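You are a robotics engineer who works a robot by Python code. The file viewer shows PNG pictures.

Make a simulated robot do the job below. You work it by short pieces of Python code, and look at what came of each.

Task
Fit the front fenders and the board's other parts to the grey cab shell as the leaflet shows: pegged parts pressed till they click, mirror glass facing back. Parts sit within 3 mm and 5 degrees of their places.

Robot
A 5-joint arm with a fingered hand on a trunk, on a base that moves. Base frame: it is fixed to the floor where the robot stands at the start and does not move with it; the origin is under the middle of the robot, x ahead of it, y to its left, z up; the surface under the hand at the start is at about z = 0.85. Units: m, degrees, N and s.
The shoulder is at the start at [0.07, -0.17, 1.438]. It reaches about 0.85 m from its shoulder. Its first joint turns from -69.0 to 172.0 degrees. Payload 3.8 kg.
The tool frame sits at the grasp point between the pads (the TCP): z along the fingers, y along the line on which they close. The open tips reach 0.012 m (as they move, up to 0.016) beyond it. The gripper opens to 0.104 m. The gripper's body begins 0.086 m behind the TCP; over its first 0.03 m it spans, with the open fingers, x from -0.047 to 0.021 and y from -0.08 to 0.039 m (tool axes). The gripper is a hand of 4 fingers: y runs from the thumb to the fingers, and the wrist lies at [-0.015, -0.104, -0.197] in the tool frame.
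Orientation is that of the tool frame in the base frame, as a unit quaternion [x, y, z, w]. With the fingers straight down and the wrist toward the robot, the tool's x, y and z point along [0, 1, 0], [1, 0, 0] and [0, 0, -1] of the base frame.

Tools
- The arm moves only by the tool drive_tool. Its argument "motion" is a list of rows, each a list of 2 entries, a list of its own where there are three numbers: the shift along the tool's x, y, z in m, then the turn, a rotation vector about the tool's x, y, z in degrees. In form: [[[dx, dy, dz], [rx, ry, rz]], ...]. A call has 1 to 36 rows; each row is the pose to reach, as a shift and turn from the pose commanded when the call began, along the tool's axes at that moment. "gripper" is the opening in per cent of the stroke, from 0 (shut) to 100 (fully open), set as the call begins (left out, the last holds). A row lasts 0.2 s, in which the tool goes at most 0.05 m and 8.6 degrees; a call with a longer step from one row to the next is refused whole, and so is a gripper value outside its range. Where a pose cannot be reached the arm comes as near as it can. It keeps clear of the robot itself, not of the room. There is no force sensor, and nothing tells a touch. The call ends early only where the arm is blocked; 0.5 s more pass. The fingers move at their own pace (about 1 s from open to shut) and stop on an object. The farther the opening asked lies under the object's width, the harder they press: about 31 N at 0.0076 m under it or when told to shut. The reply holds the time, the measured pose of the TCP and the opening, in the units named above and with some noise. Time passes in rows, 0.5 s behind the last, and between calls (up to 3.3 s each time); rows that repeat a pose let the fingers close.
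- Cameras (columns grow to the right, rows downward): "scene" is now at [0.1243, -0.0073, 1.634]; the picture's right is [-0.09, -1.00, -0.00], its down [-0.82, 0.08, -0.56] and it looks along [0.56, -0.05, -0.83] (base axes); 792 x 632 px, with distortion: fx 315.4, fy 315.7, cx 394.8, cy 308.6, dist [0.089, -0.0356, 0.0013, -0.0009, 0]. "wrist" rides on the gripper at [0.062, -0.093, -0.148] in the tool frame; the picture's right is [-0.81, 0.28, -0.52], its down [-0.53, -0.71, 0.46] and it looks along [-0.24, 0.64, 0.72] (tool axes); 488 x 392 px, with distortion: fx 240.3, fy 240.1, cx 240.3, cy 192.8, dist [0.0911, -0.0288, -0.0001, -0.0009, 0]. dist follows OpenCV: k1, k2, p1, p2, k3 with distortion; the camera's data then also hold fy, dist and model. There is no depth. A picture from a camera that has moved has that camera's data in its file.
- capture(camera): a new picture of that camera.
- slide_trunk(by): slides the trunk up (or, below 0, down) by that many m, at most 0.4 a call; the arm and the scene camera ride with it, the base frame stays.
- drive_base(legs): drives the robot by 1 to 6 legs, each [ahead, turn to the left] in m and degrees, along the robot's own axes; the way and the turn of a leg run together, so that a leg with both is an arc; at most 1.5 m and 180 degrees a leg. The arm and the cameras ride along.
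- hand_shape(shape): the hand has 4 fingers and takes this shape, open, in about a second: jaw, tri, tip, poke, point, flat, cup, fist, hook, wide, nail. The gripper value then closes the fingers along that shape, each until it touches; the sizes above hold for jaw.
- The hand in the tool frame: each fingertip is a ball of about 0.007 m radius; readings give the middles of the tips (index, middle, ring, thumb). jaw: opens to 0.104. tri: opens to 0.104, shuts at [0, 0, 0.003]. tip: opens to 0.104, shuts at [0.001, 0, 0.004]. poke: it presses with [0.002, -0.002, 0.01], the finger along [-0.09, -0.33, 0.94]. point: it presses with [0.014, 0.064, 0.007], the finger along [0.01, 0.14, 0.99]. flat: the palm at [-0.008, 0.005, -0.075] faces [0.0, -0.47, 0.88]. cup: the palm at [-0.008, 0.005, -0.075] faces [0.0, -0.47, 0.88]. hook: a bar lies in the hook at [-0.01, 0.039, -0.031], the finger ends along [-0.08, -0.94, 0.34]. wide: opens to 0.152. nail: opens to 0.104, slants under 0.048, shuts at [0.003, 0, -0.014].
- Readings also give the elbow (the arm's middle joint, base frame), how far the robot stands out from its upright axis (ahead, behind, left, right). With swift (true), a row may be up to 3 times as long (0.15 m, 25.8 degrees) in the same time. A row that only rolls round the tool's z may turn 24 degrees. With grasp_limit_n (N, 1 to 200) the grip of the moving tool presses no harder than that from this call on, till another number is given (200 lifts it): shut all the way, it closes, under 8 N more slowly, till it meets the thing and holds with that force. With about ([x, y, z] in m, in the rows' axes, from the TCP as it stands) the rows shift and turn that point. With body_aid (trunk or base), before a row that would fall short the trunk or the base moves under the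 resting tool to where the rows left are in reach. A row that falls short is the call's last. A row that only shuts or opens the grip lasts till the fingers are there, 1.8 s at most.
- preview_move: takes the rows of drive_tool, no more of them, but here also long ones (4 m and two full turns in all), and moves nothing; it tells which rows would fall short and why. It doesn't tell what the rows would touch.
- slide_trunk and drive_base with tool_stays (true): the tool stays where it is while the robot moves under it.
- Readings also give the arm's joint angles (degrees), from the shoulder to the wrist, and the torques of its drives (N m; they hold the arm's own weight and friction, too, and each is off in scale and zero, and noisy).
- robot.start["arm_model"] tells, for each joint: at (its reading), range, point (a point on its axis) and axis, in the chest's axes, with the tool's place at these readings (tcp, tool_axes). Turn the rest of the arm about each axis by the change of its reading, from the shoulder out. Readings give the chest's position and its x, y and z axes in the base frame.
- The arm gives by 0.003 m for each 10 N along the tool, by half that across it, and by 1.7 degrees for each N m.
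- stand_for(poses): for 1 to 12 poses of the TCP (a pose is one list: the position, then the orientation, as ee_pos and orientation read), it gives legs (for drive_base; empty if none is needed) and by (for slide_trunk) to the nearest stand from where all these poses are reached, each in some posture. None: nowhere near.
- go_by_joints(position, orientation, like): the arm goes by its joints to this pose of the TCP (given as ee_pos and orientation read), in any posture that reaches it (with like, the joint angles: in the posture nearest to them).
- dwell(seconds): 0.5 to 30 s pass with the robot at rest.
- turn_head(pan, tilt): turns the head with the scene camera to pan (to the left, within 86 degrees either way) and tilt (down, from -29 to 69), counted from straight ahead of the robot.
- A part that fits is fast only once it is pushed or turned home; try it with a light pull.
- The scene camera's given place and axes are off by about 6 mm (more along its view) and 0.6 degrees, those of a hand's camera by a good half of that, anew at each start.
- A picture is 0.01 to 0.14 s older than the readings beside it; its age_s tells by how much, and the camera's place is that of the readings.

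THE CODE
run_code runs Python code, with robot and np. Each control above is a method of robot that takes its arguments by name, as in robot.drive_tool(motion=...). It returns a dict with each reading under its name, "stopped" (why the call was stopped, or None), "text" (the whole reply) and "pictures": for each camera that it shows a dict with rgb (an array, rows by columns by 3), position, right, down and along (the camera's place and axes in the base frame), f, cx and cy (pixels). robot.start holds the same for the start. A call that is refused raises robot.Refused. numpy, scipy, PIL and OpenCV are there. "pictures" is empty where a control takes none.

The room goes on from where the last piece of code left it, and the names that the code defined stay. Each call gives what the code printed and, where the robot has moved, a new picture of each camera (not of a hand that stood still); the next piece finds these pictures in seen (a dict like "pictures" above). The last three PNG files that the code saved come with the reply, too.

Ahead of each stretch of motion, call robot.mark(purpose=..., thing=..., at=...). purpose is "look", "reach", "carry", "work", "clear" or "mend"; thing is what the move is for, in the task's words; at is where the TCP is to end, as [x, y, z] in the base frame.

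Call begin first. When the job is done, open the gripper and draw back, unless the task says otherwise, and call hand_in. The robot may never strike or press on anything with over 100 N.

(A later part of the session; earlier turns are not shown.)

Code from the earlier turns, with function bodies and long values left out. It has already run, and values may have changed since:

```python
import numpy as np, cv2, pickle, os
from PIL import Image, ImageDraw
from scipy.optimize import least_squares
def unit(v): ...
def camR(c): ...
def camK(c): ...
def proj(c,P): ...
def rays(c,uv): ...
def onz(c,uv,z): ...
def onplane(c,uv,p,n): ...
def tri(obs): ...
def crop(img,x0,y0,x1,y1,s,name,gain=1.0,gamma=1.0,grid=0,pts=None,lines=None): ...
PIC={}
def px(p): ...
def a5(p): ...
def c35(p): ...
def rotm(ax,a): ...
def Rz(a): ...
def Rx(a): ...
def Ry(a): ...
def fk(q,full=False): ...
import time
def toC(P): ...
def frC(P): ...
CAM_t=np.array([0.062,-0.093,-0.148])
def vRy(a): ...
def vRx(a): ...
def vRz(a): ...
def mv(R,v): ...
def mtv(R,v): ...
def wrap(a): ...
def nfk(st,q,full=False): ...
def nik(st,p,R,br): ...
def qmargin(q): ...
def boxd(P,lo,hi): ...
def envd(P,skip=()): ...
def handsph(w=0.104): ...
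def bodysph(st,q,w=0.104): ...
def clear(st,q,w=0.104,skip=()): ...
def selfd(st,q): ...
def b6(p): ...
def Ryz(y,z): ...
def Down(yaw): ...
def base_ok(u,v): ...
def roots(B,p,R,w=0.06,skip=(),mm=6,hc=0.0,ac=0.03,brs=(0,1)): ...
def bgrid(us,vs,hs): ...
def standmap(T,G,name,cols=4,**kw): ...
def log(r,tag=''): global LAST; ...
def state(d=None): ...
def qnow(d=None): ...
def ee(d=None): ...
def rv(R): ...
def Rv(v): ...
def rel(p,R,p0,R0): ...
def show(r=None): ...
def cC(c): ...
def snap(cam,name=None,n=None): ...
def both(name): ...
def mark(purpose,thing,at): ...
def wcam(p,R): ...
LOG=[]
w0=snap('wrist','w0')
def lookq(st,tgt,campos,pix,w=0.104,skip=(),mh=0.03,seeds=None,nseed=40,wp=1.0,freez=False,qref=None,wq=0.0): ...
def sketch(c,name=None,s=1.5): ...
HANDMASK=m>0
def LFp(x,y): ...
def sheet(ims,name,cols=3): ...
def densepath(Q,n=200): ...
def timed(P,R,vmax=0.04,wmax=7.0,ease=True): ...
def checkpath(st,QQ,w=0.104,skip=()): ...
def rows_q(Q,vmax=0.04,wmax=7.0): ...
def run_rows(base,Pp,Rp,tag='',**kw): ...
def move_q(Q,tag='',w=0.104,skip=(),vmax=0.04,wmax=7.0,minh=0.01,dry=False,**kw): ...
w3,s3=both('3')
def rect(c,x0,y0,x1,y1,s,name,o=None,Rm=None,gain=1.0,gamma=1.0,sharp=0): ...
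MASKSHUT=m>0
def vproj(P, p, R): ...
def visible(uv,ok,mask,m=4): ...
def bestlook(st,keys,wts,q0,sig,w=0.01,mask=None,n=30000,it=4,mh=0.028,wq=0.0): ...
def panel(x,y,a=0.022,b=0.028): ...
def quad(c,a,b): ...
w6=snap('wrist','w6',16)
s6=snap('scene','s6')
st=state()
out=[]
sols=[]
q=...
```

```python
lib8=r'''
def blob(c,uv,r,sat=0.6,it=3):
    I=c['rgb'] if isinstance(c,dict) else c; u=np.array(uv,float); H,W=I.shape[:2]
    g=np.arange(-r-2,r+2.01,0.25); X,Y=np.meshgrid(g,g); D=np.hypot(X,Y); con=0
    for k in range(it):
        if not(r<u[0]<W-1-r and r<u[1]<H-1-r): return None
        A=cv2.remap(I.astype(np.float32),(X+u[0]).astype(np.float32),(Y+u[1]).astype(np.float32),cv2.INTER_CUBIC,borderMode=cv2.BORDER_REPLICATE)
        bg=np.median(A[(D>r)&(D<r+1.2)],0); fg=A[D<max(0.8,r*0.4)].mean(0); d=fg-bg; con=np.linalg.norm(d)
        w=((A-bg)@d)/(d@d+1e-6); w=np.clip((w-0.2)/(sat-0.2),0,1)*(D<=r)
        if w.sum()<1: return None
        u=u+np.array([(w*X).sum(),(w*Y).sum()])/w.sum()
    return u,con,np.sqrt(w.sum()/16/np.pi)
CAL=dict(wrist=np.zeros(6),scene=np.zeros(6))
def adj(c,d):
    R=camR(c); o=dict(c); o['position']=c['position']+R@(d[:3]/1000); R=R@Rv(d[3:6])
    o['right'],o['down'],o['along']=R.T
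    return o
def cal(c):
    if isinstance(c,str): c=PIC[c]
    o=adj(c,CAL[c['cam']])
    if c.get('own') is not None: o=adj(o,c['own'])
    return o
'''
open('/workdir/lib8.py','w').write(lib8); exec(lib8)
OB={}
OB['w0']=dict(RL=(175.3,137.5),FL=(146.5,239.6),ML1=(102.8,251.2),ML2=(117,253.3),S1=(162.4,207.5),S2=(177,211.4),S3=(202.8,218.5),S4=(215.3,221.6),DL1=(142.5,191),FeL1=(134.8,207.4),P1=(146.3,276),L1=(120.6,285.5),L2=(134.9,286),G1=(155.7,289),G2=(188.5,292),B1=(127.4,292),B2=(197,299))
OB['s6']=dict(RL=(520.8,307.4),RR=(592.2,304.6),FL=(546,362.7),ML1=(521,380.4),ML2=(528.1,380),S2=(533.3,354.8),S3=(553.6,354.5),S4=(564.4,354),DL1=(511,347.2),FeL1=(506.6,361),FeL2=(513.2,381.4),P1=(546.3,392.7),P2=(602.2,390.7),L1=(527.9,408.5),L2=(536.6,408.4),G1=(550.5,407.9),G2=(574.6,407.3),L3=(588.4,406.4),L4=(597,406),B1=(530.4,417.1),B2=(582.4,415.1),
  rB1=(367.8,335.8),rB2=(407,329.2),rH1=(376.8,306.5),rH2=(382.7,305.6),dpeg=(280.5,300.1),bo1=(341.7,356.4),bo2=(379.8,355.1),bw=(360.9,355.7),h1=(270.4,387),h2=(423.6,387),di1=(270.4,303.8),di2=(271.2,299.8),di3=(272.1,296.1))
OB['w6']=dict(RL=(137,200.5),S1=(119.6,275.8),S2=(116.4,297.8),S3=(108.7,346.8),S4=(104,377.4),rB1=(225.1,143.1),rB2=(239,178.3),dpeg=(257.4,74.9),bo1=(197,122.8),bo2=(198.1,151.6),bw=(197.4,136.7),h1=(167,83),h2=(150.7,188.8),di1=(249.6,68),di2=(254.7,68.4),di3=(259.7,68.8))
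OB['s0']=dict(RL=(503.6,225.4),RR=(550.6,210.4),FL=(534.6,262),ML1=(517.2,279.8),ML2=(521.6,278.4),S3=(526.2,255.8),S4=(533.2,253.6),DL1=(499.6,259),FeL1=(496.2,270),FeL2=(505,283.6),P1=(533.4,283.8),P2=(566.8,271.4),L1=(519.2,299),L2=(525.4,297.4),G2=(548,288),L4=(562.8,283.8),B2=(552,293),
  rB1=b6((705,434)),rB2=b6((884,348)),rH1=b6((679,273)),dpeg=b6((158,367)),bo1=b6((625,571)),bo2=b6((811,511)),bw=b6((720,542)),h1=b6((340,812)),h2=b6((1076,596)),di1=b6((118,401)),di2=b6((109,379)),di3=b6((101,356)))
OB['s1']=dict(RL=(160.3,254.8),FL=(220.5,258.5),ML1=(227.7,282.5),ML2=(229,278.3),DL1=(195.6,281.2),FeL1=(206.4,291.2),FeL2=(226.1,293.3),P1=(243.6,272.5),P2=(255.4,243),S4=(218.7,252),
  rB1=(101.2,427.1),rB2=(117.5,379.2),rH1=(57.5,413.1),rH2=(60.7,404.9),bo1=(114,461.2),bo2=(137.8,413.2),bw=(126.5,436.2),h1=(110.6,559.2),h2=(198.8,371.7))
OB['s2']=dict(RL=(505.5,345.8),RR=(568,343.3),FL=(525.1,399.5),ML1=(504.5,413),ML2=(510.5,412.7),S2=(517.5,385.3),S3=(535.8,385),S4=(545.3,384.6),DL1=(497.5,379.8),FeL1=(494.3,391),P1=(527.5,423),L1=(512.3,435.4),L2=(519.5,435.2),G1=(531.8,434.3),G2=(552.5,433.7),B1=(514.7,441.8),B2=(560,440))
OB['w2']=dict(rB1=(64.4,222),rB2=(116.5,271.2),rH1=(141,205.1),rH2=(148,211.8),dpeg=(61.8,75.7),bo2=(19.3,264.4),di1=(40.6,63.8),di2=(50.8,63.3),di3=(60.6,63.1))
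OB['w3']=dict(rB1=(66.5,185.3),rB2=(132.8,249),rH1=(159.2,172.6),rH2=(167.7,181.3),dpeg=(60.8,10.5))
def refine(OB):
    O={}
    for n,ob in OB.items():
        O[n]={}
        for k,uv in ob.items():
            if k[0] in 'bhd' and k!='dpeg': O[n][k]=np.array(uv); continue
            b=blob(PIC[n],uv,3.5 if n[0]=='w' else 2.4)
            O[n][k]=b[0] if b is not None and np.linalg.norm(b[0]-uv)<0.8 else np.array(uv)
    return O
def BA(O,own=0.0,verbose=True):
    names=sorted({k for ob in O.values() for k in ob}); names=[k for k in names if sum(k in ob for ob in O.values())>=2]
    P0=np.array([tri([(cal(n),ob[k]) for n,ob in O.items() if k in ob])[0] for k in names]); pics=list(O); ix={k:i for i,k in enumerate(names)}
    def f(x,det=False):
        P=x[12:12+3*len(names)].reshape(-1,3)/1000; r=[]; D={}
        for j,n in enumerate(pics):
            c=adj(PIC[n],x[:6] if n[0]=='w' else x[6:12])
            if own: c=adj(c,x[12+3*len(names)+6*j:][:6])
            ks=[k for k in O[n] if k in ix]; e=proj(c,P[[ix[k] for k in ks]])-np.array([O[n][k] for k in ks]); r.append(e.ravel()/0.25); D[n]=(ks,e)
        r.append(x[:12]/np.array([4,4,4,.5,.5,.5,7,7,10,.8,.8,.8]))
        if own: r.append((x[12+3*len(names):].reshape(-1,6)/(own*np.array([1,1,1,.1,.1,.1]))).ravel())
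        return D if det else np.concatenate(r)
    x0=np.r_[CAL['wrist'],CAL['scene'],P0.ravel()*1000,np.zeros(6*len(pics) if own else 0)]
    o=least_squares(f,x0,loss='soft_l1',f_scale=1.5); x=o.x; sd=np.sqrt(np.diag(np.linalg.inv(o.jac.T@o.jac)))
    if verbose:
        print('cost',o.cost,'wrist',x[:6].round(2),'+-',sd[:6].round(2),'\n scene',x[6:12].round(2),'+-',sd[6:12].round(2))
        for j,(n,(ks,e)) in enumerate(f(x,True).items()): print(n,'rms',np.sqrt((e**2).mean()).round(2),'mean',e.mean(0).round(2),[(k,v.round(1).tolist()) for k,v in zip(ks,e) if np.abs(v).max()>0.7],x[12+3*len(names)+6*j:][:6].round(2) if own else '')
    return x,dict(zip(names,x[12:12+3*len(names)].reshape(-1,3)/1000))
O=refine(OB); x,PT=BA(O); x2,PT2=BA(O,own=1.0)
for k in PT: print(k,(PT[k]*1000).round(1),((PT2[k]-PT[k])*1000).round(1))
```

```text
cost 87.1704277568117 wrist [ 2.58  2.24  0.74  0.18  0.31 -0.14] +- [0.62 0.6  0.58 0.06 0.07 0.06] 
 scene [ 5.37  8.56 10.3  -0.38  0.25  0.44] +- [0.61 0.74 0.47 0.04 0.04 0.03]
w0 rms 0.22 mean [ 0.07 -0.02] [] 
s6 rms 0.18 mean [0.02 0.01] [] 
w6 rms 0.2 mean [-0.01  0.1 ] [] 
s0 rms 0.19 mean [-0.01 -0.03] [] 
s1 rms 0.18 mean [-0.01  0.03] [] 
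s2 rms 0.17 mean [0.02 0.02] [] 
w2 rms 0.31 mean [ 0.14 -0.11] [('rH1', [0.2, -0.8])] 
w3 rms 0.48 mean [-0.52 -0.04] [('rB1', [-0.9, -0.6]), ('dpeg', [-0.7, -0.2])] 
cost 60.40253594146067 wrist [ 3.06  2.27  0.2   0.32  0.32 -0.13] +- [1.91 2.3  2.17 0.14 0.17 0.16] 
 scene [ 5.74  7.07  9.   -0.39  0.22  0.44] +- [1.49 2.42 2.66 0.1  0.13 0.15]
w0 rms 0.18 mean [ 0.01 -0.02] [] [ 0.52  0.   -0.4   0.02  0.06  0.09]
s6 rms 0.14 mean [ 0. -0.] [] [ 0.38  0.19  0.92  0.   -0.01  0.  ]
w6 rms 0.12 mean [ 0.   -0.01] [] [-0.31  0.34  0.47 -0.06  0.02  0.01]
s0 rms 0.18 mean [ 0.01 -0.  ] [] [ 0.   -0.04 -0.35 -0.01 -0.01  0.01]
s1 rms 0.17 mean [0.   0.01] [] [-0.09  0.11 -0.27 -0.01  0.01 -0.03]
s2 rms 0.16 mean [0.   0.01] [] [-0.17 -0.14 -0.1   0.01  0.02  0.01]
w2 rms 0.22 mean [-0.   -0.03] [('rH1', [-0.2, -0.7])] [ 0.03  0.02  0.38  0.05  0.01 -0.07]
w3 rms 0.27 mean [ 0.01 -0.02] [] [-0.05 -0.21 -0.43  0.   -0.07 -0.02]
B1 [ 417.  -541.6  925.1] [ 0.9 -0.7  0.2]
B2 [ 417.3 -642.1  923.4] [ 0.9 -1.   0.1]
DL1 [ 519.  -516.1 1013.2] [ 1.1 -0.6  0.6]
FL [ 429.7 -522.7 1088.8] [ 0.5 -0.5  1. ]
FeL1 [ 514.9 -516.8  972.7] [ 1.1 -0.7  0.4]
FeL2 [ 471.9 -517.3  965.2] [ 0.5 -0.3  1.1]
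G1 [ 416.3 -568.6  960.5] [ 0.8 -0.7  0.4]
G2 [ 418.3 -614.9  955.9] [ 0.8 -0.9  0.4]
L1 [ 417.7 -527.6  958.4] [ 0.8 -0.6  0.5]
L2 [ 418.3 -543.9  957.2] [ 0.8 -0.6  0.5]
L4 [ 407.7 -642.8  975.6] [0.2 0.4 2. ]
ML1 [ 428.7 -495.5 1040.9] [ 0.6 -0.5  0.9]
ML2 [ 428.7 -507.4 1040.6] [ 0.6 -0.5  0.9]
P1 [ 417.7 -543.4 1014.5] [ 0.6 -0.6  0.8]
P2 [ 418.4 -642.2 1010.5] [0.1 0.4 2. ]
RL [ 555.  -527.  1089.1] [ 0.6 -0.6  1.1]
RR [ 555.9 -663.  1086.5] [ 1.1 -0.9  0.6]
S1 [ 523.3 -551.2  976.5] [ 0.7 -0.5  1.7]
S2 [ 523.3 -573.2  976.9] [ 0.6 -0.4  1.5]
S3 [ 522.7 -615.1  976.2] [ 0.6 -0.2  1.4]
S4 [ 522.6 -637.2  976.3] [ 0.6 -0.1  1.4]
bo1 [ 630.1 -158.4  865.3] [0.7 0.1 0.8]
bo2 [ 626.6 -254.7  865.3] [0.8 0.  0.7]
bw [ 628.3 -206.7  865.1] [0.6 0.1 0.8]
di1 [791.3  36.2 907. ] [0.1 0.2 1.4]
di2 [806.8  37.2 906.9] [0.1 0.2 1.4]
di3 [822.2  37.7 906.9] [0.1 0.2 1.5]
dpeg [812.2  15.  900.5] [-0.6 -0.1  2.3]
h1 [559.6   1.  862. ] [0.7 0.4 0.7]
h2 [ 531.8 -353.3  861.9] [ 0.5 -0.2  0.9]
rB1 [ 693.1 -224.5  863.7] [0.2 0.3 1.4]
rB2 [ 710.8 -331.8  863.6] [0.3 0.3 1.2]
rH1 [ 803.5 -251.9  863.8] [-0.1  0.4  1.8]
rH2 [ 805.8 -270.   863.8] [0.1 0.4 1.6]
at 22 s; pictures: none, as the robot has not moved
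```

```python
CAL['wrist']=x[:6].copy(); CAL['scene']=x[6:12].copy()
lib9=r'''
# ---- wire models in mm ----
def prism(poly,z0,z1,R=None,t=None,rho=0.0,use=True,solid=True,smooth=25):
    poly=np.asarray(poly,float); n=len(poly)
    if np.sum(poly[:,0]*np.roll(poly[:,1],-1)-poly[:,1]*np.roll(poly[:,0],-1))<0: poly=poly[::-1]
    if z0>z1: z0,z1=z1,z0
    d=np.roll(poly,-1,0)-poly; N=np.c_[d[:,1],-d[:,0],np.zeros(n)]; N/=np.linalg.norm(N,axis=1,keepdims=True)+1e-12
    lo=np.c_[poly,np.full(n,z0)]; hi=np.c_[poly,np.full(n,z1)]; Z=np.tile([0,0,1.],(n,1))
    A=np.r_[hi,lo,lo]; B=np.r_[np.roll(hi,-1,0),np.roll(lo,-1,0),hi]; N1=np.r_[Z,-Z,np.roll(N,1,0)]; N2=np.r_[N,N,N]
    R=np.eye(3) if R is None else np.asarray(R,float); t=np.zeros(3) if t is None else np.asarray(t,float)
    return dict(A=A@R.T+t,B=B@R.T+t,N1=N1@R.T,N2=N2@R.T,poly=poly,z=(z0,z1),R=R,t=t,rho=rho,use=use,solid=solid,smooth=smooth)
def box(x0,x1,y0,y1,z0,z1,**k): return prism([(x0,y0),(x1,y0),(x1,y1),(x0,y1)],z0,z1,**k)
def cbox(x,y,a,b,z0,z1,**k): return box(x-a/2,x+a/2,y-b/2,y+b/2,z0,z1,**k)
def cyl(x,y,r,z0,z1,n=20,**k): a=np.arange(n)*2*np.pi/n; return prism(np.c_[x+r*np.cos(a),y+r*np.sin(a)],z0,z1,**k)
def decal(poly,z,**k):
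    p=prism(poly,z,z+0.02,solid=False,**k); n=len(p['poly'])
    for q in ('A','B','N1','N2'): p[q]=p[q][:n]
    p['N2']=p['N1'].copy(); p['decal']=True; return p
def xf(M,R,t):
    o=[]
    for p in M:
        q=dict(p); q['A']=p['A']@R.T+t; q['B']=p['B']@R.T+t; q['N1']=p['N1']@R.T; q['N2']=p['N2']@R.T; q['R']=R@p['R']; q['t']=R@p['t']+t; o.append(q)
    return o
R_XZ=np.array([[1,0,0],[0,0,1],[0,-1,0.]]).T   # polygon (x,z), extruded along -y
R_YZ=np.array([[0,1,0],[0,0,1],[1,0,0.]]).T    # polygon (y,z), extruded along x
def inpoly(P,poly):
    a=poly[None]; b=np.roll(poly,-1,0)[None]; x=P[:,0,None]; y=P[:,1,None]
    return (((a[...,1]>y)!=(b[...,1]>y))&(x<(b[...,0]-a[...,0])*(y-a[...,1])/(b[...,1]-a[...,1]+1e-12)+a[...,0])).sum(1)%2==1
def occluded(P,C,M,eps=0.35):
    hit=np.zeros(len(P),bool); D=C-P; D=D/np.linalg.norm(D,axis=1,keepdims=True); O=P+eps*D
    for p in M:
        if not p['solid']: continue
        o=(O-p['t'])@p['R']; d=D@p['R']; poly=p['poly']; z0,z1=p['z']
        for z in (z0,z1):
            s=(z-o[:,2])/(d[:,2]+1e-12); hit|=(s>0)&inpoly(o[:,:2]+s[:,None]*d[:,:2],poly)
        e=(np.roll(poly,-1,0)-poly)[None]; w=poly[None]-o[:,None,:2]; den=d[:,None,0]*e[...,1]-d[:,None,1]*e[...,0]+1e-12
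        s=(w[...,0]*e[...,1]-w[...,1]*e[...,0])/den; u=(w[...,0]*d[:,None,1]-w[...,1]*d[:,None,0])/den; zz=o[:,None,2]+s*d[:,None,2]
        hit|=((s>0)&(u>=0)&(u<=1)&(zz>z0)&(zz<z1)).any(1)
    return hit
def flat(M):
    cat=lambda k: np.concatenate([p[k] for p in M]); rep=lambda f: np.concatenate([np.full(len(p['A']),f(p)) for p in M])
    return cat('A'),cat('B'),cat('N1'),cat('N2'),rep(lambda p:float(p['rho']))
def epts(F,ie,t,C,sil):
    A,B,N1,N2,rho=[f[ie] for f in F]; P=A+(B-A)*t[:,None]; s=N1+N2
    m=np.cross(B-A,P-C); m/=np.linalg.norm(m,axis=1,keepdims=True)+1e-12; m*=np.sign((m*s).sum(1))[:,None]
    m=np.where(sil[:,None],m,s/(np.linalg.norm(s,axis=1,keepdims=True)+1e-12))
    return P+rho[:,None]*(m-s/(1+(N1*N2).sum(1))[:,None])
def samples(M,c,step=1.5,occ=(),trim=1.5,allE=False,silonly=False):
    F=flat(M); A,B,N1,N2,rho=F; C=c['position']*1000
    rep=lambda f: np.concatenate([np.full(len(p['A']),f(p)) for p in M])
    use=rep(lambda p:p['use'])|allE; dec=rep(lambda p:p.get('decal',False)); sm=rep(lambda p:p['smooth'])
    v=C-(A+B)/2; v/=np.linalg.norm(v,axis=1,keepdims=True); f1=(v*N1).sum(1); f2=(v*N2).sum(1); sil=f1*f2<0
    crease=(f1>0)&(f2>0)&(((N1*N2).sum(1)<np.cos(np.radians(sm)))|dec)
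    if silonly: crease&=dec
    IE=[];T=[]; a=proj(c,A/1000); b=proj(c,B/1000); L=np.linalg.norm(a-b,axis=1); front=(-v@c['along'])>0.5
    for i in np.nonzero((sil|crease)&use&front&(L>0.3))[0]:
        tr=trim if L[i]>3*trim and L[i]>6 else L[i]*0.25; n=max(1,int((L[i]-2*tr)/step)); n=min(n,150)
        IE+=[i]*n; T+=list((tr+(np.arange(n)+0.5)*(L[i]-2*tr)/n)/L[i])
    ie=np.array(IE,int); t=np.array(T)
    if not len(ie): return F,ie,t,np.zeros(0,bool)
    P=A[ie]+(B-A)[ie]*t[:,None]; s=(N1+N2)[ie]; P=P+0.06*s
    k=~occluded(P,C,list(M)+list(occ)); uv=proj(c,P/1000); H,W=c['rgb'].shape[:2]
    k&=(uv[:,0]>3)&(uv[:,0]<W-4)&(uv[:,1]>3)&(uv[:,1]<H-4)
    if c.get('mask') is not None: k&=~c['mask'][np.clip(uv[:,1],0,H-1).astype(int),np.clip(uv[:,0],0,W-1).astype(int)]
    return F,ie[k],t[k],sil[ie[k]]
def measure(M,c,R=2.5,occ=(),thr=3.0,feat=None,silonly=False,step=1.5):
    F,ie,t,sil=samples(M,c,step,occ,silonly=silonly)
    if not len(ie): return None
    C=c['position']*1000; P=epts(F,ie,t,C,sil); uv=proj(c,P/1000); d=proj(c,(P+0.01*(F[1]-F[0])[ie])/1000)-uv; d/=np.linalg.norm(d,axis=1,keepdims=True); n=np.c_[-d[:,1],d[:,0]]
    g=np.arange(-R-0.5,R+0.51,0.125); I=c['rgb'].astype(np.float32); I=I if feat is None else feat(I).astype(np.float32)
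    pr=0
    for a in (-0.7,0,0.7):
        X=(uv[:,None]+g[None,:,None]*n[:,None]+a*d[:,None]).astype(np.float32); pr=pr+cv2.remap(I,X[...,0],X[...,1],cv2.INTER_CUBIC,borderMode=cv2.BORDER_REPLICATE).reshape(len(uv),len(g),-1)/3
    G=np.linalg.norm(pr[:,8:]-pr[:,:-8],axis=2)/np.sqrt(pr.shape[2]); gg=g[4:-4]
    pk=(G[:,1:-1]>=G[:,:-2])&(G[:,1:-1]>G[:,2:]); sc=np.where(pk,np.sqrt(G[:,1:-1])*np.exp(-0.5*(gg[1:-1]/(0.7*R))**2),0); j=sc.argmax(1)+1; r=np.arange(len(j))
    y0,y1,y2=G[r,j-1],G[r,j],G[r,j+1]; off=gg[j]+0.125*0.5*(y0-y2)/(y0-2*y1+y2-1e-9); k=(sc.max(1)>0)&(y1>thr)
    return dict(ie=ie[k],t=t[k],sil=sil[k],pt=(uv+off[:,None]*n)[k],n=n[k],w=np.minimum(1,np.sqrt(y1[k]/15)))
def fit(fn,p0,sig,views,Rs=(3,2,1.5,1.2),occ=(),feat=None,silonly=False,extra=None,own=None,verbose=True,thr=3.0,step=1.5):
    """fn(params dict[,view])->model in mm; sig: prior sd of the free parameters; own: sd of a per-view camera correction"""
    keys=list(sig); s=np.array([sig[k] for k in keys],float); x0=np.array([p0[k] for k in keys],float); nk=len(keys)
    cams=[cal(v) if isinstance(v,str) else v for v in views]; nv=len(cams); pv=fn.__code__.co_argcount>1 and fn.__code__.co_varnames[1]=='cam'
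    x=np.r_[x0,np.zeros(6*nv if own is not None else 0)]
    def un(x):
        p=dict(p0); p.update(zip(keys,x[:nk])); cs=cams if own is None else [adj(c,x[nk+6*i:nk+6*i+6]) for i,c in enumerate(cams)]
        Ms=[fn(p,c) for c in cs] if pv else [fn(p)]*nv
        return p,cs,Ms
    for R in Rs:
        p,cs,Ms=un(x); ms=[measure(M,c,R,occ(c) if callable(occ) else occ,thr,feat,silonly,step) for M,c in zip(Ms,cs)]
        def f(x,det=False):
            p,cs,Ms=un(x); r=[]; F0=None
            for M,c,m in zip(Ms,cs,ms):
                if m is None or not len(m['ie']): r.append(np.zeros(0)); continue
                if pv or F0 is None: F0=flat(M)
                e=((proj(c,epts(F0,m['ie'],m['t'],c['position']*1000,m['sil'])/1000)-m['pt'])*m['n']).sum(1)
                if det: r.append(e); continue
                e=e/(0.25*R); r.append(m['w']*np.sign(e)*np.sqrt(np.log1p(e*e))*(0.25*R)/0.45)
            if det: return r
            r.append((x[:nk]-x0)/s)
            if own is not None: r.append((x[nk:].reshape(-1,6)/own).ravel())
            if extra is not None: r.append(np.atleast_1d(extra(p,cs)))
            return np.concatenate(r)
        o=least_squares(f,x,max_nfev=8,diff_step=None,x_scale=1.0); x=o.x
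    p,cs,Ms=un(x); sd=np.sqrt(np.diag(np.linalg.pinv(o.jac.T@o.jac)))
    if verbose:
        print(' '.join('%s=%.2f(%.2f)'%(k,p[k],sd[i]) for i,k in enumerate(keys)))
        print('  ',' '.join('%s:n%d/%.2f'%(c['name'],len(e),1.48*np.median(np.abs(e)) if len(e) else 0) for c,e in zip(cs,f(x,True))))
        if own is not None:
            for i,c in enumerate(cs): print('   own',c['name'],x[nk+6*i:nk+6*i+6].round(2))
    fit.cams=cs; fit.ms=ms; fit.own=x[nk:].reshape(-1,6); fit.sd=dict(zip(keys,sd)); fit.Ms=Ms
    return {k:float(v) for k,v in p.items()}
def overlay(M,c,s=None,pad=10,gain=1.3,gamma=0.8,size=600,occ=(),m=None,pts=None,name=None,roi=None,plain=False,grid=0):
    c=cal(c) if isinstance(c,str) else c
    F,ie,t,sil=samples(M,c,0.45,occ,trim=0.1,allE=True); H,W=c['rgb'].shape[:2]
    uv=proj(c,epts(F,ie,t,c['position']*1000,sil)/1000) if len(ie) else np.zeros((0,2))
    if roi is None:
        al=proj(c,F[0]/1000); lo=np.maximum(al.min(0)-pad,0); hi=np.minimum(al.max(0)+pad,[W,H]); roi=(*np.floor(lo),*np.ceil(hi))
    x0,y0,x1,y1=roi; s=s or size/max(x1-x0,y1-y0,1)
    im=crop(c,x0,y0,max(x1,x0+2),max(y1,y0+2),s,None,gain,gamma,grid=grid); d=ImageDraw.Draw(im)
    if not plain:
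        for q in uv: d.point(((q[0]-x0)*s,(q[1]-y0)*s),fill=(0,255,0)); d.point(((q[0]-x0)*s+1,(q[1]-y0)*s),fill=(0,255,0))
    if m is not None:
        for q in m['pt']: d.point(((q[0]-x0)*s,(q[1]-y0)*s),fill=(255,0,255))
    if pts is not None:
        for q in proj(c,np.atleast_2d(pts)/1000): X=(q[0]-x0)*s;Y=(q[1]-y0)*s; d.line([(X-3,Y),(X+3,Y)],fill=(255,0,0)); d.line([(X,Y-3),(X,Y+3)],fill=(255,0,0))
    d.text((2,2),str(c['name']),fill=(255,255,0))
    if name: im.save(name)
    return im
def setmask(n,*polys):
    c=PIC[n]; m=np.zeros(c['rgb'].shape[:2],np.uint8)
    for p in polys: cv2.fillPoly(m,[np.array(p,np.int32)],1)
    c['mask']=m>0
'''
open('/workdir/lib9.py','w').write(lib9); exec(lib9)
dil=lambda m,k=7: cv2.dilate(m.astype(np.uint8),np.ones((k,k),np.uint8))>0
for n in ('w0','w2','w3'): PIC[n]['mask']=dil(HANDMASK)
for n in ('w4','w5','w6'): PIC[n]['mask']=dil(MASKSHUT)
setmask('s6',[(640,345),(612,392),(586,450),(700,450)]); setmask('s2',[(583,330),(564,470),(700,470),(700,330)]); setmask('s3',[(600,280),(575,460),(700,460),(700,280)]); setmask('s1',[(215,200),(245,238),(255,228),(235,195)],[(170,190),(185,220),(203,218),(200,190)]); setmask('s0',[(575,235),(575,265),(600,265),(600,200),(553,205),(553,222)])
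def cabM(p):
    W=p['W']; L=p['L']; tw=p['tw']; zt=p['zt']; zb=p['zb']; zp=p['zp']; M=[]
    side=[(0,zb),(p['a0'],zb),(p['a1'],p['za']),(L-p['a1'],p['za']),(L-p['a0'],zb),(L,zb),(L,zt),(0,zt)]
    for s in (1,-1):
        M.append(prism(side,-s*W,-s*(W-tw),R=R_XZ))
        M.append(box(0.01,p['fpl'],s*(W-0.01),s*(W-p['fpw']),zt-1,zp))
        M.append(box(L-p['rpl'],L-0.01,s*(W-0.01),s*(W-p['rpw']),zt-1,zp))
        M.append(box(p['m0'],p['m1'],s*W,s*p['mw'],p['mz0'],p['mz1']))
        M.append(box(p['s0'],p['s1'],s*(W-p['fpw']),s*p['sw'],zt-1,zp-0.01)); M.append(box(p['s2'],p['s3'],s*(W-p['fpw']),s*p['sw'],zt-1,zp-0.01))
    M.append(box(0.02,p['tf'],-W+0.02,W-0.02,zb,p['ztf'])); M.append(box(L-p['tr'],L-0.02,-W+0.02,W-0.02,p['zf']-3,p['ztr']))
    M.append(box(L-p['bl'],L-0.02,-W+0.5,W-0.5,p['bz'],zp-0.02))
    M.append(box(p['tf']+0.15,L-p['tr']-0.15,-W+tw+0.15,W-tw-0.15,p['zf']-3,p['zf']+0.1))
    M.append(box(p['b0'],p['b1'],-p['bw'],p['bw'],p['bz1']-6,p['bz1']))
    return xf(M,Rz(p['yaw']),np.array([p['u'],p['v'],0]))
CAB=dict(u=421.5,v=-594.3,yaw=0,W=75,L=140,tw=5,zt=1036,zb=916,zp=1086,a0=15,a1=42,za=967,fpl=14,fpw=11,rpl=13,rpw=13,m0=0.5,m1=14,mw=105,mz0=1034,mz1=1038,s0=0.1,s1=3,s2=7,s3=12,sw=60,tf=7,ztf=1036,tr=5,ztr=1040,bl=7,bz=1078,zf=974,b0=-15,b1=170,bw=93,bz1=857)
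sheet([overlay(cabM(CAB),n,size=650) for n in ('w0','w6','s6','s1')],'a.png',2)
```

```text
at 22 s; pictures: a.png
```

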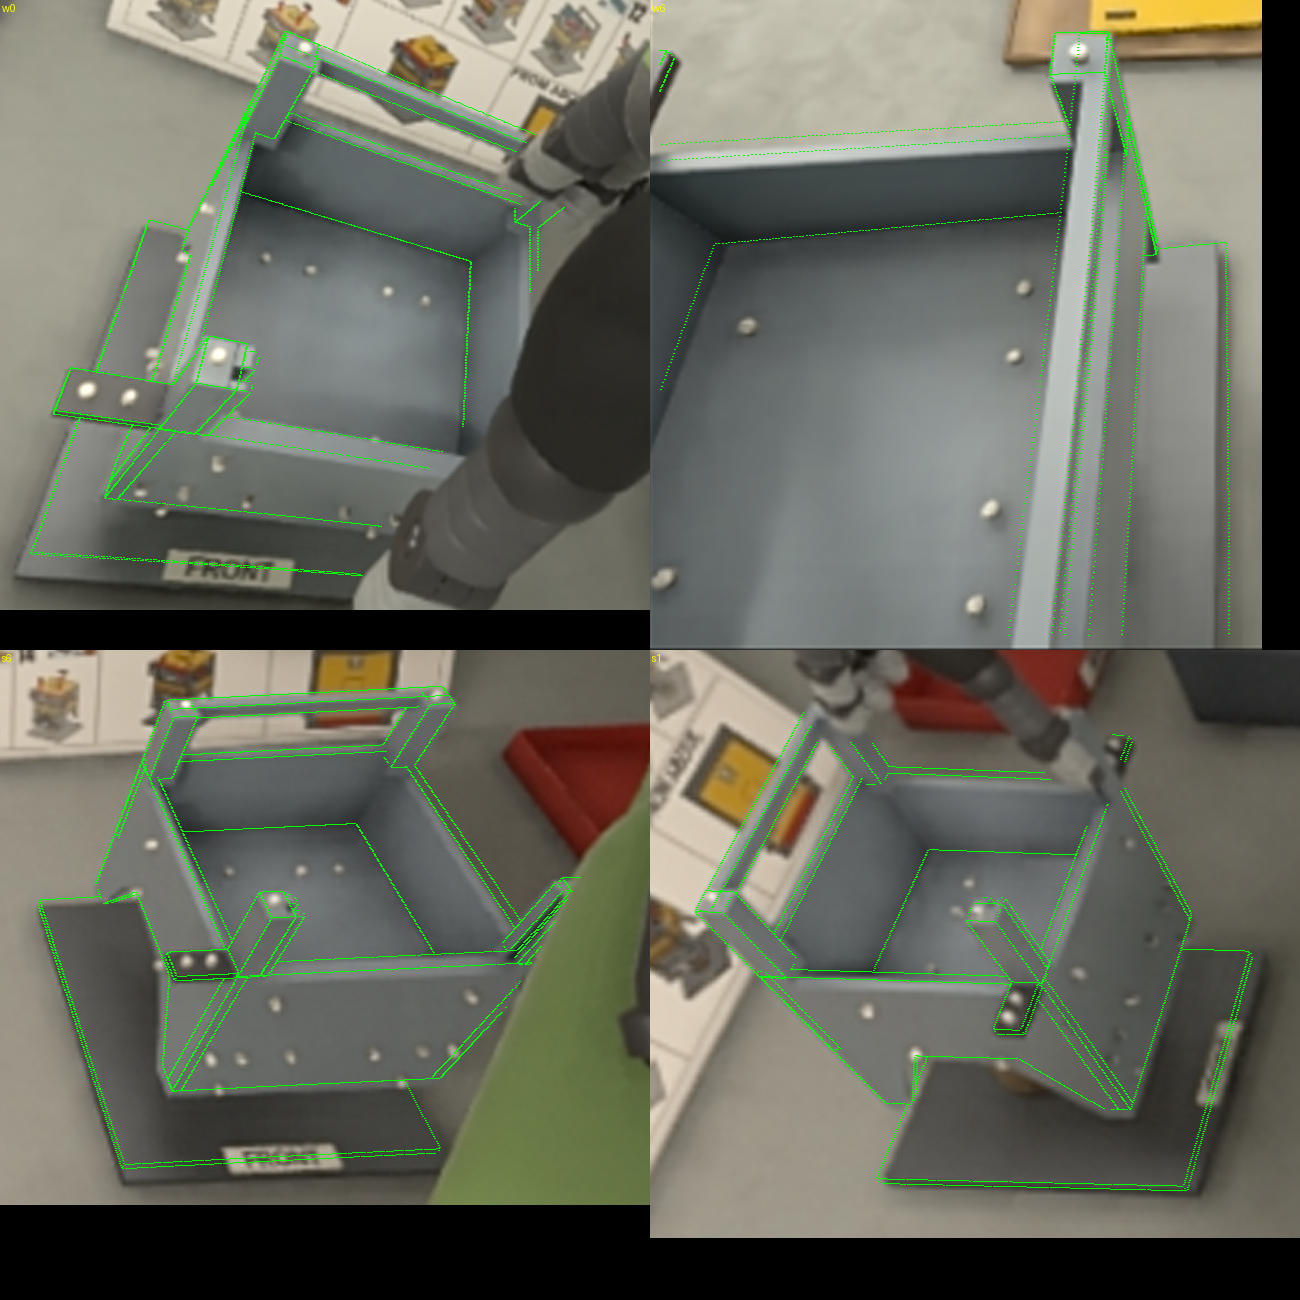

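```python
lib9=lib9.replace("    k=~occluded(P,C,list(M)+list(occ)); uv=proj(c,P/1000)","    dn=0.1*(N1-N2)[ie]; P0=P-0.06*s; k=~occluded(P,C,list(M)+list(occ))&~((inside(P0+dn,M)|inside(P0-dn,M))&~dec[ie]&(np.linalg.norm(dn,axis=1)>0.09)); uv=proj(c,P/1000)")
lib9+=r'''
def inside(P,M):
    o=np.zeros(len(P),bool)
    for p in M:
        if not p['solid']: continue
        q=(P-p['t'])@p['R']; k=(q[:,2]>p['z'][0])&(q[:,2]<p['z'][1])
        if k.any(): o[k]|=inpoly(q[k,:2],p['poly'])
    return o
'''
open('/workdir/lib9.py','w').write(lib9); exec(lib9)
CAB.update(zt=1029,ztf=1033,zb=912,b0=-27,b1=167,bw=94,bz1=854,tf=6,ztr=1037,rpw=14)
t=time.time()
sig={k:4 for k in CAB}; sig['yaw']=1
for k in ('s0','s1','s2','s3','sw','mz0'): sig[k]=0.7
VW=['w0','w6','s0','s1','s2','s3','s6']
CAB=fit(cabM,CAB,sig,VW,Rs=(3,2,1.3),step=2.5); print(time.time()-t)
sheet([overlay(cabM(CAB),n,size=650) for n in ('w0','w6','s6','s1')],'a.png',2)
```

```text
u=420.70(0.09) v=-593.13(0.07) yaw=-0.60(0.02) W=75.01(0.07) L=140.81(0.09) tw=5.76(0.07) zt=1029.14(0.09) zb=909.92(0.30) zp=1084.98(0.07) a0=16.99(1.01) a1=50.72(1.00) za=963.73(0.52) fpl=14.11(0.19) fpw=14.36(0.23) rpl=13.99(0.12) rpw=14.64(0.12) m0=0.30(0.14) m1=14.41(0.15) mw=104.40(0.18) mz0=1032.12(0.25) mz1=1037.74(0.23) s0=0.46(0.32) s1=3.29(0.28) s2=7.13(0.27) s3=13.75(0.30) sw=60.17(0.21) tf=9.77(0.10) ztf=1030.04(0.23) tr=6.21(0.15) ztr=1042.77(0.16) bl=5.81(0.04) bz=1075.13(0.14) zf=972.02(0.18) b0=-24.48(0.14) b1=165.18(0.12) bw=94.71(0.10) bz1=854.79(0.29)
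   w0:n720/0.33 w6:n723/0.23 s0:n461/0.28 s1:n494/0.30 s2:n490/0.28 s3:n508/0.32 s6:n664/0.28
10.055609464645386
at 22 s; pictures: a.png
```

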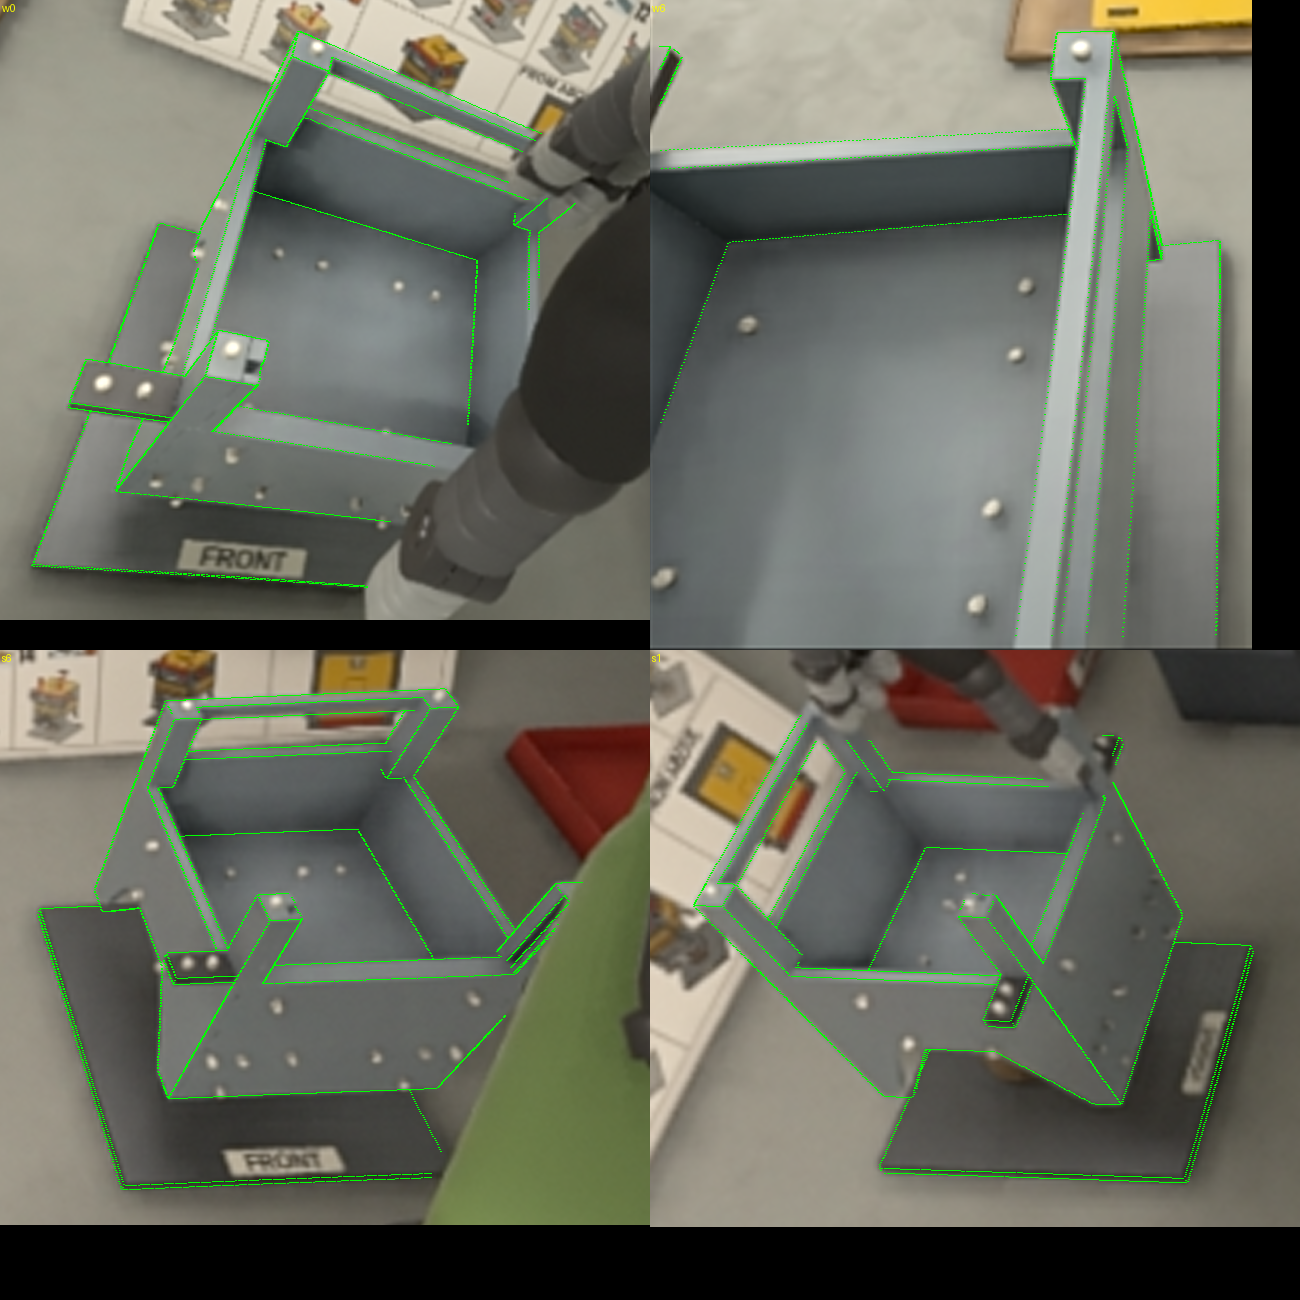

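```python
def boardM(p): return xf([cbox(0,0,p['a'],p['b'],p['z']-p['t'],p['z'])],Rz(p['yaw']),np.array([p['u'],p['v'],0]))
BOARD=fit(boardM,dict(u=685,v=-160,yaw=0,a=425,b=442,z=853,t=6),dict(u=9,v=9,yaw=2,a=9,b=9,z=5,t=2),['w0','w2','w3','w6','s0','s1','s2','s6'],Rs=(5,3,2,1.3),step=4)
ZB=BOARD['z']
def seatL(p):
    return [box(0,p['cl'],-p['cw']/2,p['cw']/2,0,p['ch'],rho=1.5),
      box(p['b0'],p['b0']+p['bt'],-p['bw']/2,p['bw']/2,p['ch']-3,p['bh'],rho=1.5),
      box(p['h0'],p['h0']+p['ht'],-p['hw']/2,p['hw']/2,p['bh']-2,p['hh'],rho=1.5)]
def seatsM(p): return xf(seatL(p),Rz(p['yaw1']),np.array([p['u1'],p['v1'],p['z']]))+xf(seatL(p),Rz(p['yaw2']),np.array([p['u2'],p['v2'],p['z']]))
for nm,ob in dict(h1=[('w3',(130.5,36.5)),('w6',(284.5,83)),('s6',(309,278)),('w2',(118.7,95))],h2=[('w3',(223.5,164)),('s6',(392.3,275.2)),('w2',(194,197.5))]).items(): print(nm,*tri([(cal(n),uv) for n,uv in ob]))
SEAT=dict(cl=38,cw=36,ch=14,b0=0,bt=9,bw=35.9,bh=62,h0=1,ht=7,hw=20,hh=72,yaw1=95,u1=860,v1=-60,yaw2=90,u2=862,v2=-303,z=ZB)
sheet([overlay(seatsM(SEAT)[3*i:3*i+3],n,size=330) for i in (0,1) for n in ('w2','w3','w6' if i==0 else 's1','s6')],'a.png',4)
```

```text
u=680.48(0.18) v=-162.64(0.09) yaw=-0.45(0.02) a=420.74(0.27) b=436.42(0.17) z=854.97(0.21) t=0.08(0.25)
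   w0:n124/1.01 w2:n114/0.36 w3:n158/0.83 w6:n109/0.62 s0:n158/0.29 s1:n212/0.36 s2:n167/0.28 s6:n191/0.38
h1 [ 0.8654 -0.0623  0.93  ] [array([-0.31, -0.22]), array([ 0.17, -0.21]), array([0.1 , 0.31]), array([0.36, 0.03])]
h2 [ 0.8624 -0.3022  0.9291] [array([ 0.11, -0.81]), array([0.12, 0.31]), array([0.2 , 0.21])]
at 22 s; pictures: a.png
```

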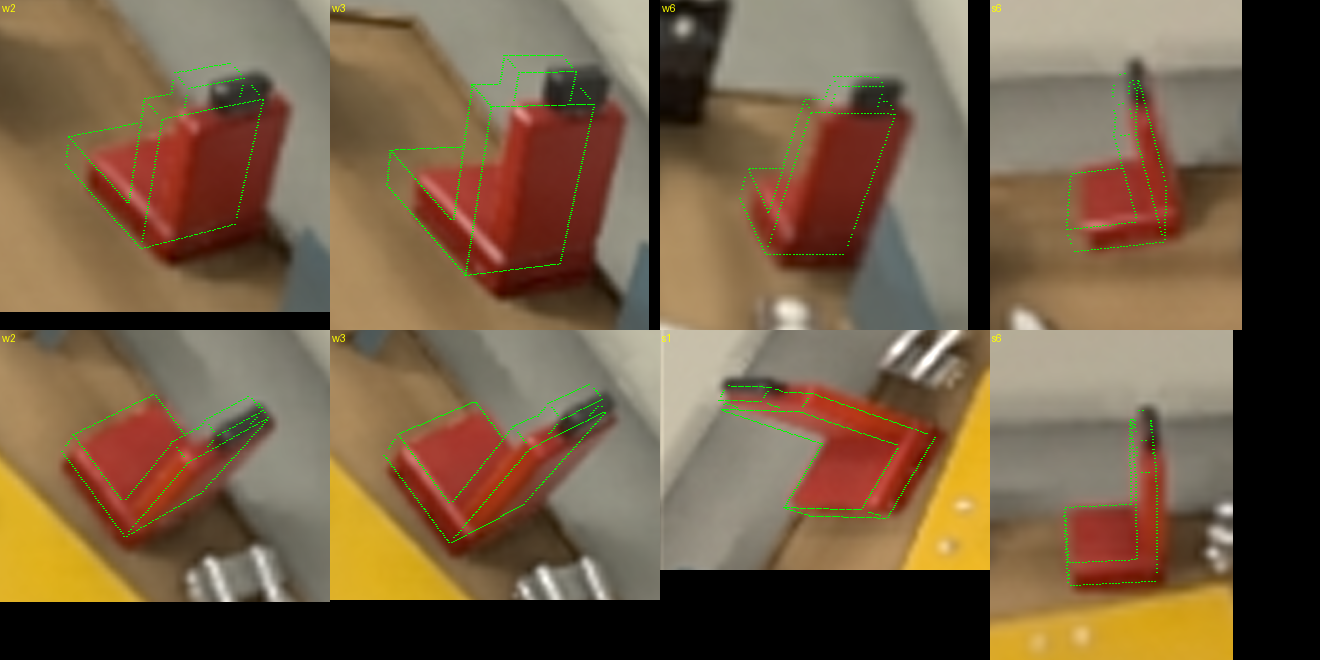

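```python
def seatL(p):
    return [box(p['pi'],p['cl']-p['pi'],-p['cw']/2+p['pi'],p['cw']/2-p['pi'],0,p['ph']+1,rho=0.5),box(0,p['cl'],-p['cw']/2,p['cw']/2,p['ph'],p['ch'],rho=1.5),
      box(p['b0'],p['b0']+p['bt'],-p['bw']/2,p['bw']/2,p['ch']-3,p['bh'],rho=1.5),
      box(p['h0'],p['h0']+p['ht'],-p['hw']/2,p['hw']/2,p['bh']-2,p['hh'],rho=1.5)]
SEAT.update(u1=865,v1=-67,u2=862,v2=-306,z=853,cl=40,hh=77,bh=64,pi=1,ph=7,ch=16,yaw1=97,b0=0.02)
sg=dict(cl=3,cw=3,ch=3,bt=2,bw=3,bh=4,h0=1,ht=2,hw=3,hh=3,yaw1=8,u1=5,v1=5,yaw2=8,u2=5,v2=5,z=2,pi=1,ph=2,b0=0.5)
SEAT=fit(seatsM,SEAT,sg,['w0','w2','w3','w6','s0','s1','s2','s6'],Rs=(3,2,1.5,1.2),step=1.2)
sheet([overlay(seatsM(SEAT)[4*i:4*i+4],n,size=330) for i in (0,1) for n in ('w2','w3','w6' if i==0 else 'w0','s6')]+[overlay(seatsM(SEAT)[4*i:4*i+4],n,size=330,plain=True,gain=1.8) for i,n in ((0,'w3'),(1,'w3'),(1,'w0'),(1,'s1'))],'a.png',4)
```

```text
cl=39.50(0.19) cw=40.62(0.23) ch=13.84(0.28) bt=8.84(0.16) bw=37.26(0.37) bh=64.41(0.39) h0=1.08(0.26) ht=6.81(0.30) hw=19.25(0.56) hh=76.58(0.37) yaw1=97.89(0.39) u1=867.28(0.18) v1=-65.69(0.20) yaw2=90.51(0.24) u2=862.60(0.18) v2=-306.76(0.13) z=852.29(0.30) pi=0.29(0.18) ph=12.79(0.31) b0=0.15(0.15)
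   w0:n188/0.44 w2:n336/0.37 w3:n424/0.59 w6:n95/0.69 s0:n155/0.35 s1:n169/0.13 s2:n149/0.30 s6:n166/0.33
at 22 s; pictures: a.png
```

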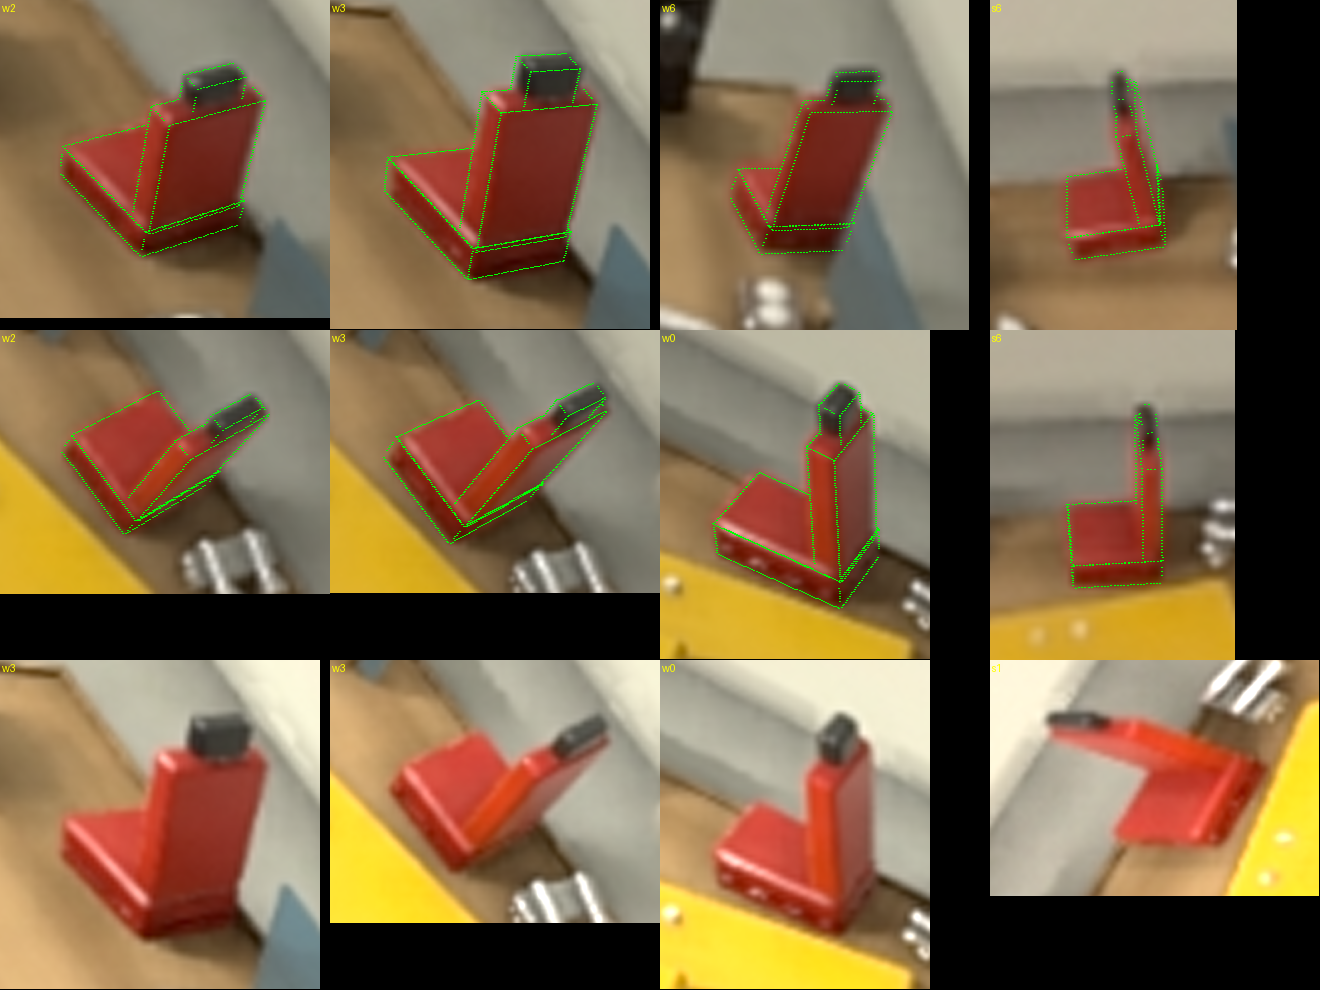

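```python
def ortho(c,u0,u1,v0,v1,z,s,name=None,gain=1.3,gamma=0.9,grid=20):
    c=cal(c) if isinstance(c,str) else c
    im=rect(c,-v1/1000,u0/1000,-v0/1000,u1/1000,s*1000,None,o=np.array([0,0,z/1000]),Rm=np.array([[0,-1,0],[1,0,0],[0,0,1.]]).T,gain=gain,gamma=gamma); d=ImageDraw.Draw(im)
    if grid:
        for v in range(int(np.ceil(v0/grid))*grid,int(v1),grid):
            d.text(((v1-v)*s-8,0),str(v),fill=(0,255,255))
            for u in range(int(np.ceil(u0/grid))*grid,int(u1),grid): X=(v1-v)*s;Y=(u1-u)*s; d.line([(X-2,Y),(X+2,Y)],fill=(0,255,255)); d.line([(X,Y-2),(X,Y+2)],fill=(0,255,255))
        for u in range(int(np.ceil(u0/grid))*grid,int(u1),grid): d.text((0,(u1-u)*s-5),str(u),fill=(0,255,255))
    if name: im.save(name)
    return im
ortho('s6',460,900,-390,70,861,2.8,'a.png')
ortho('w3',600,900,-390,70,861,2.8,'b.png')
```

```text
at 22 s; pictures: a.png, b.png
```

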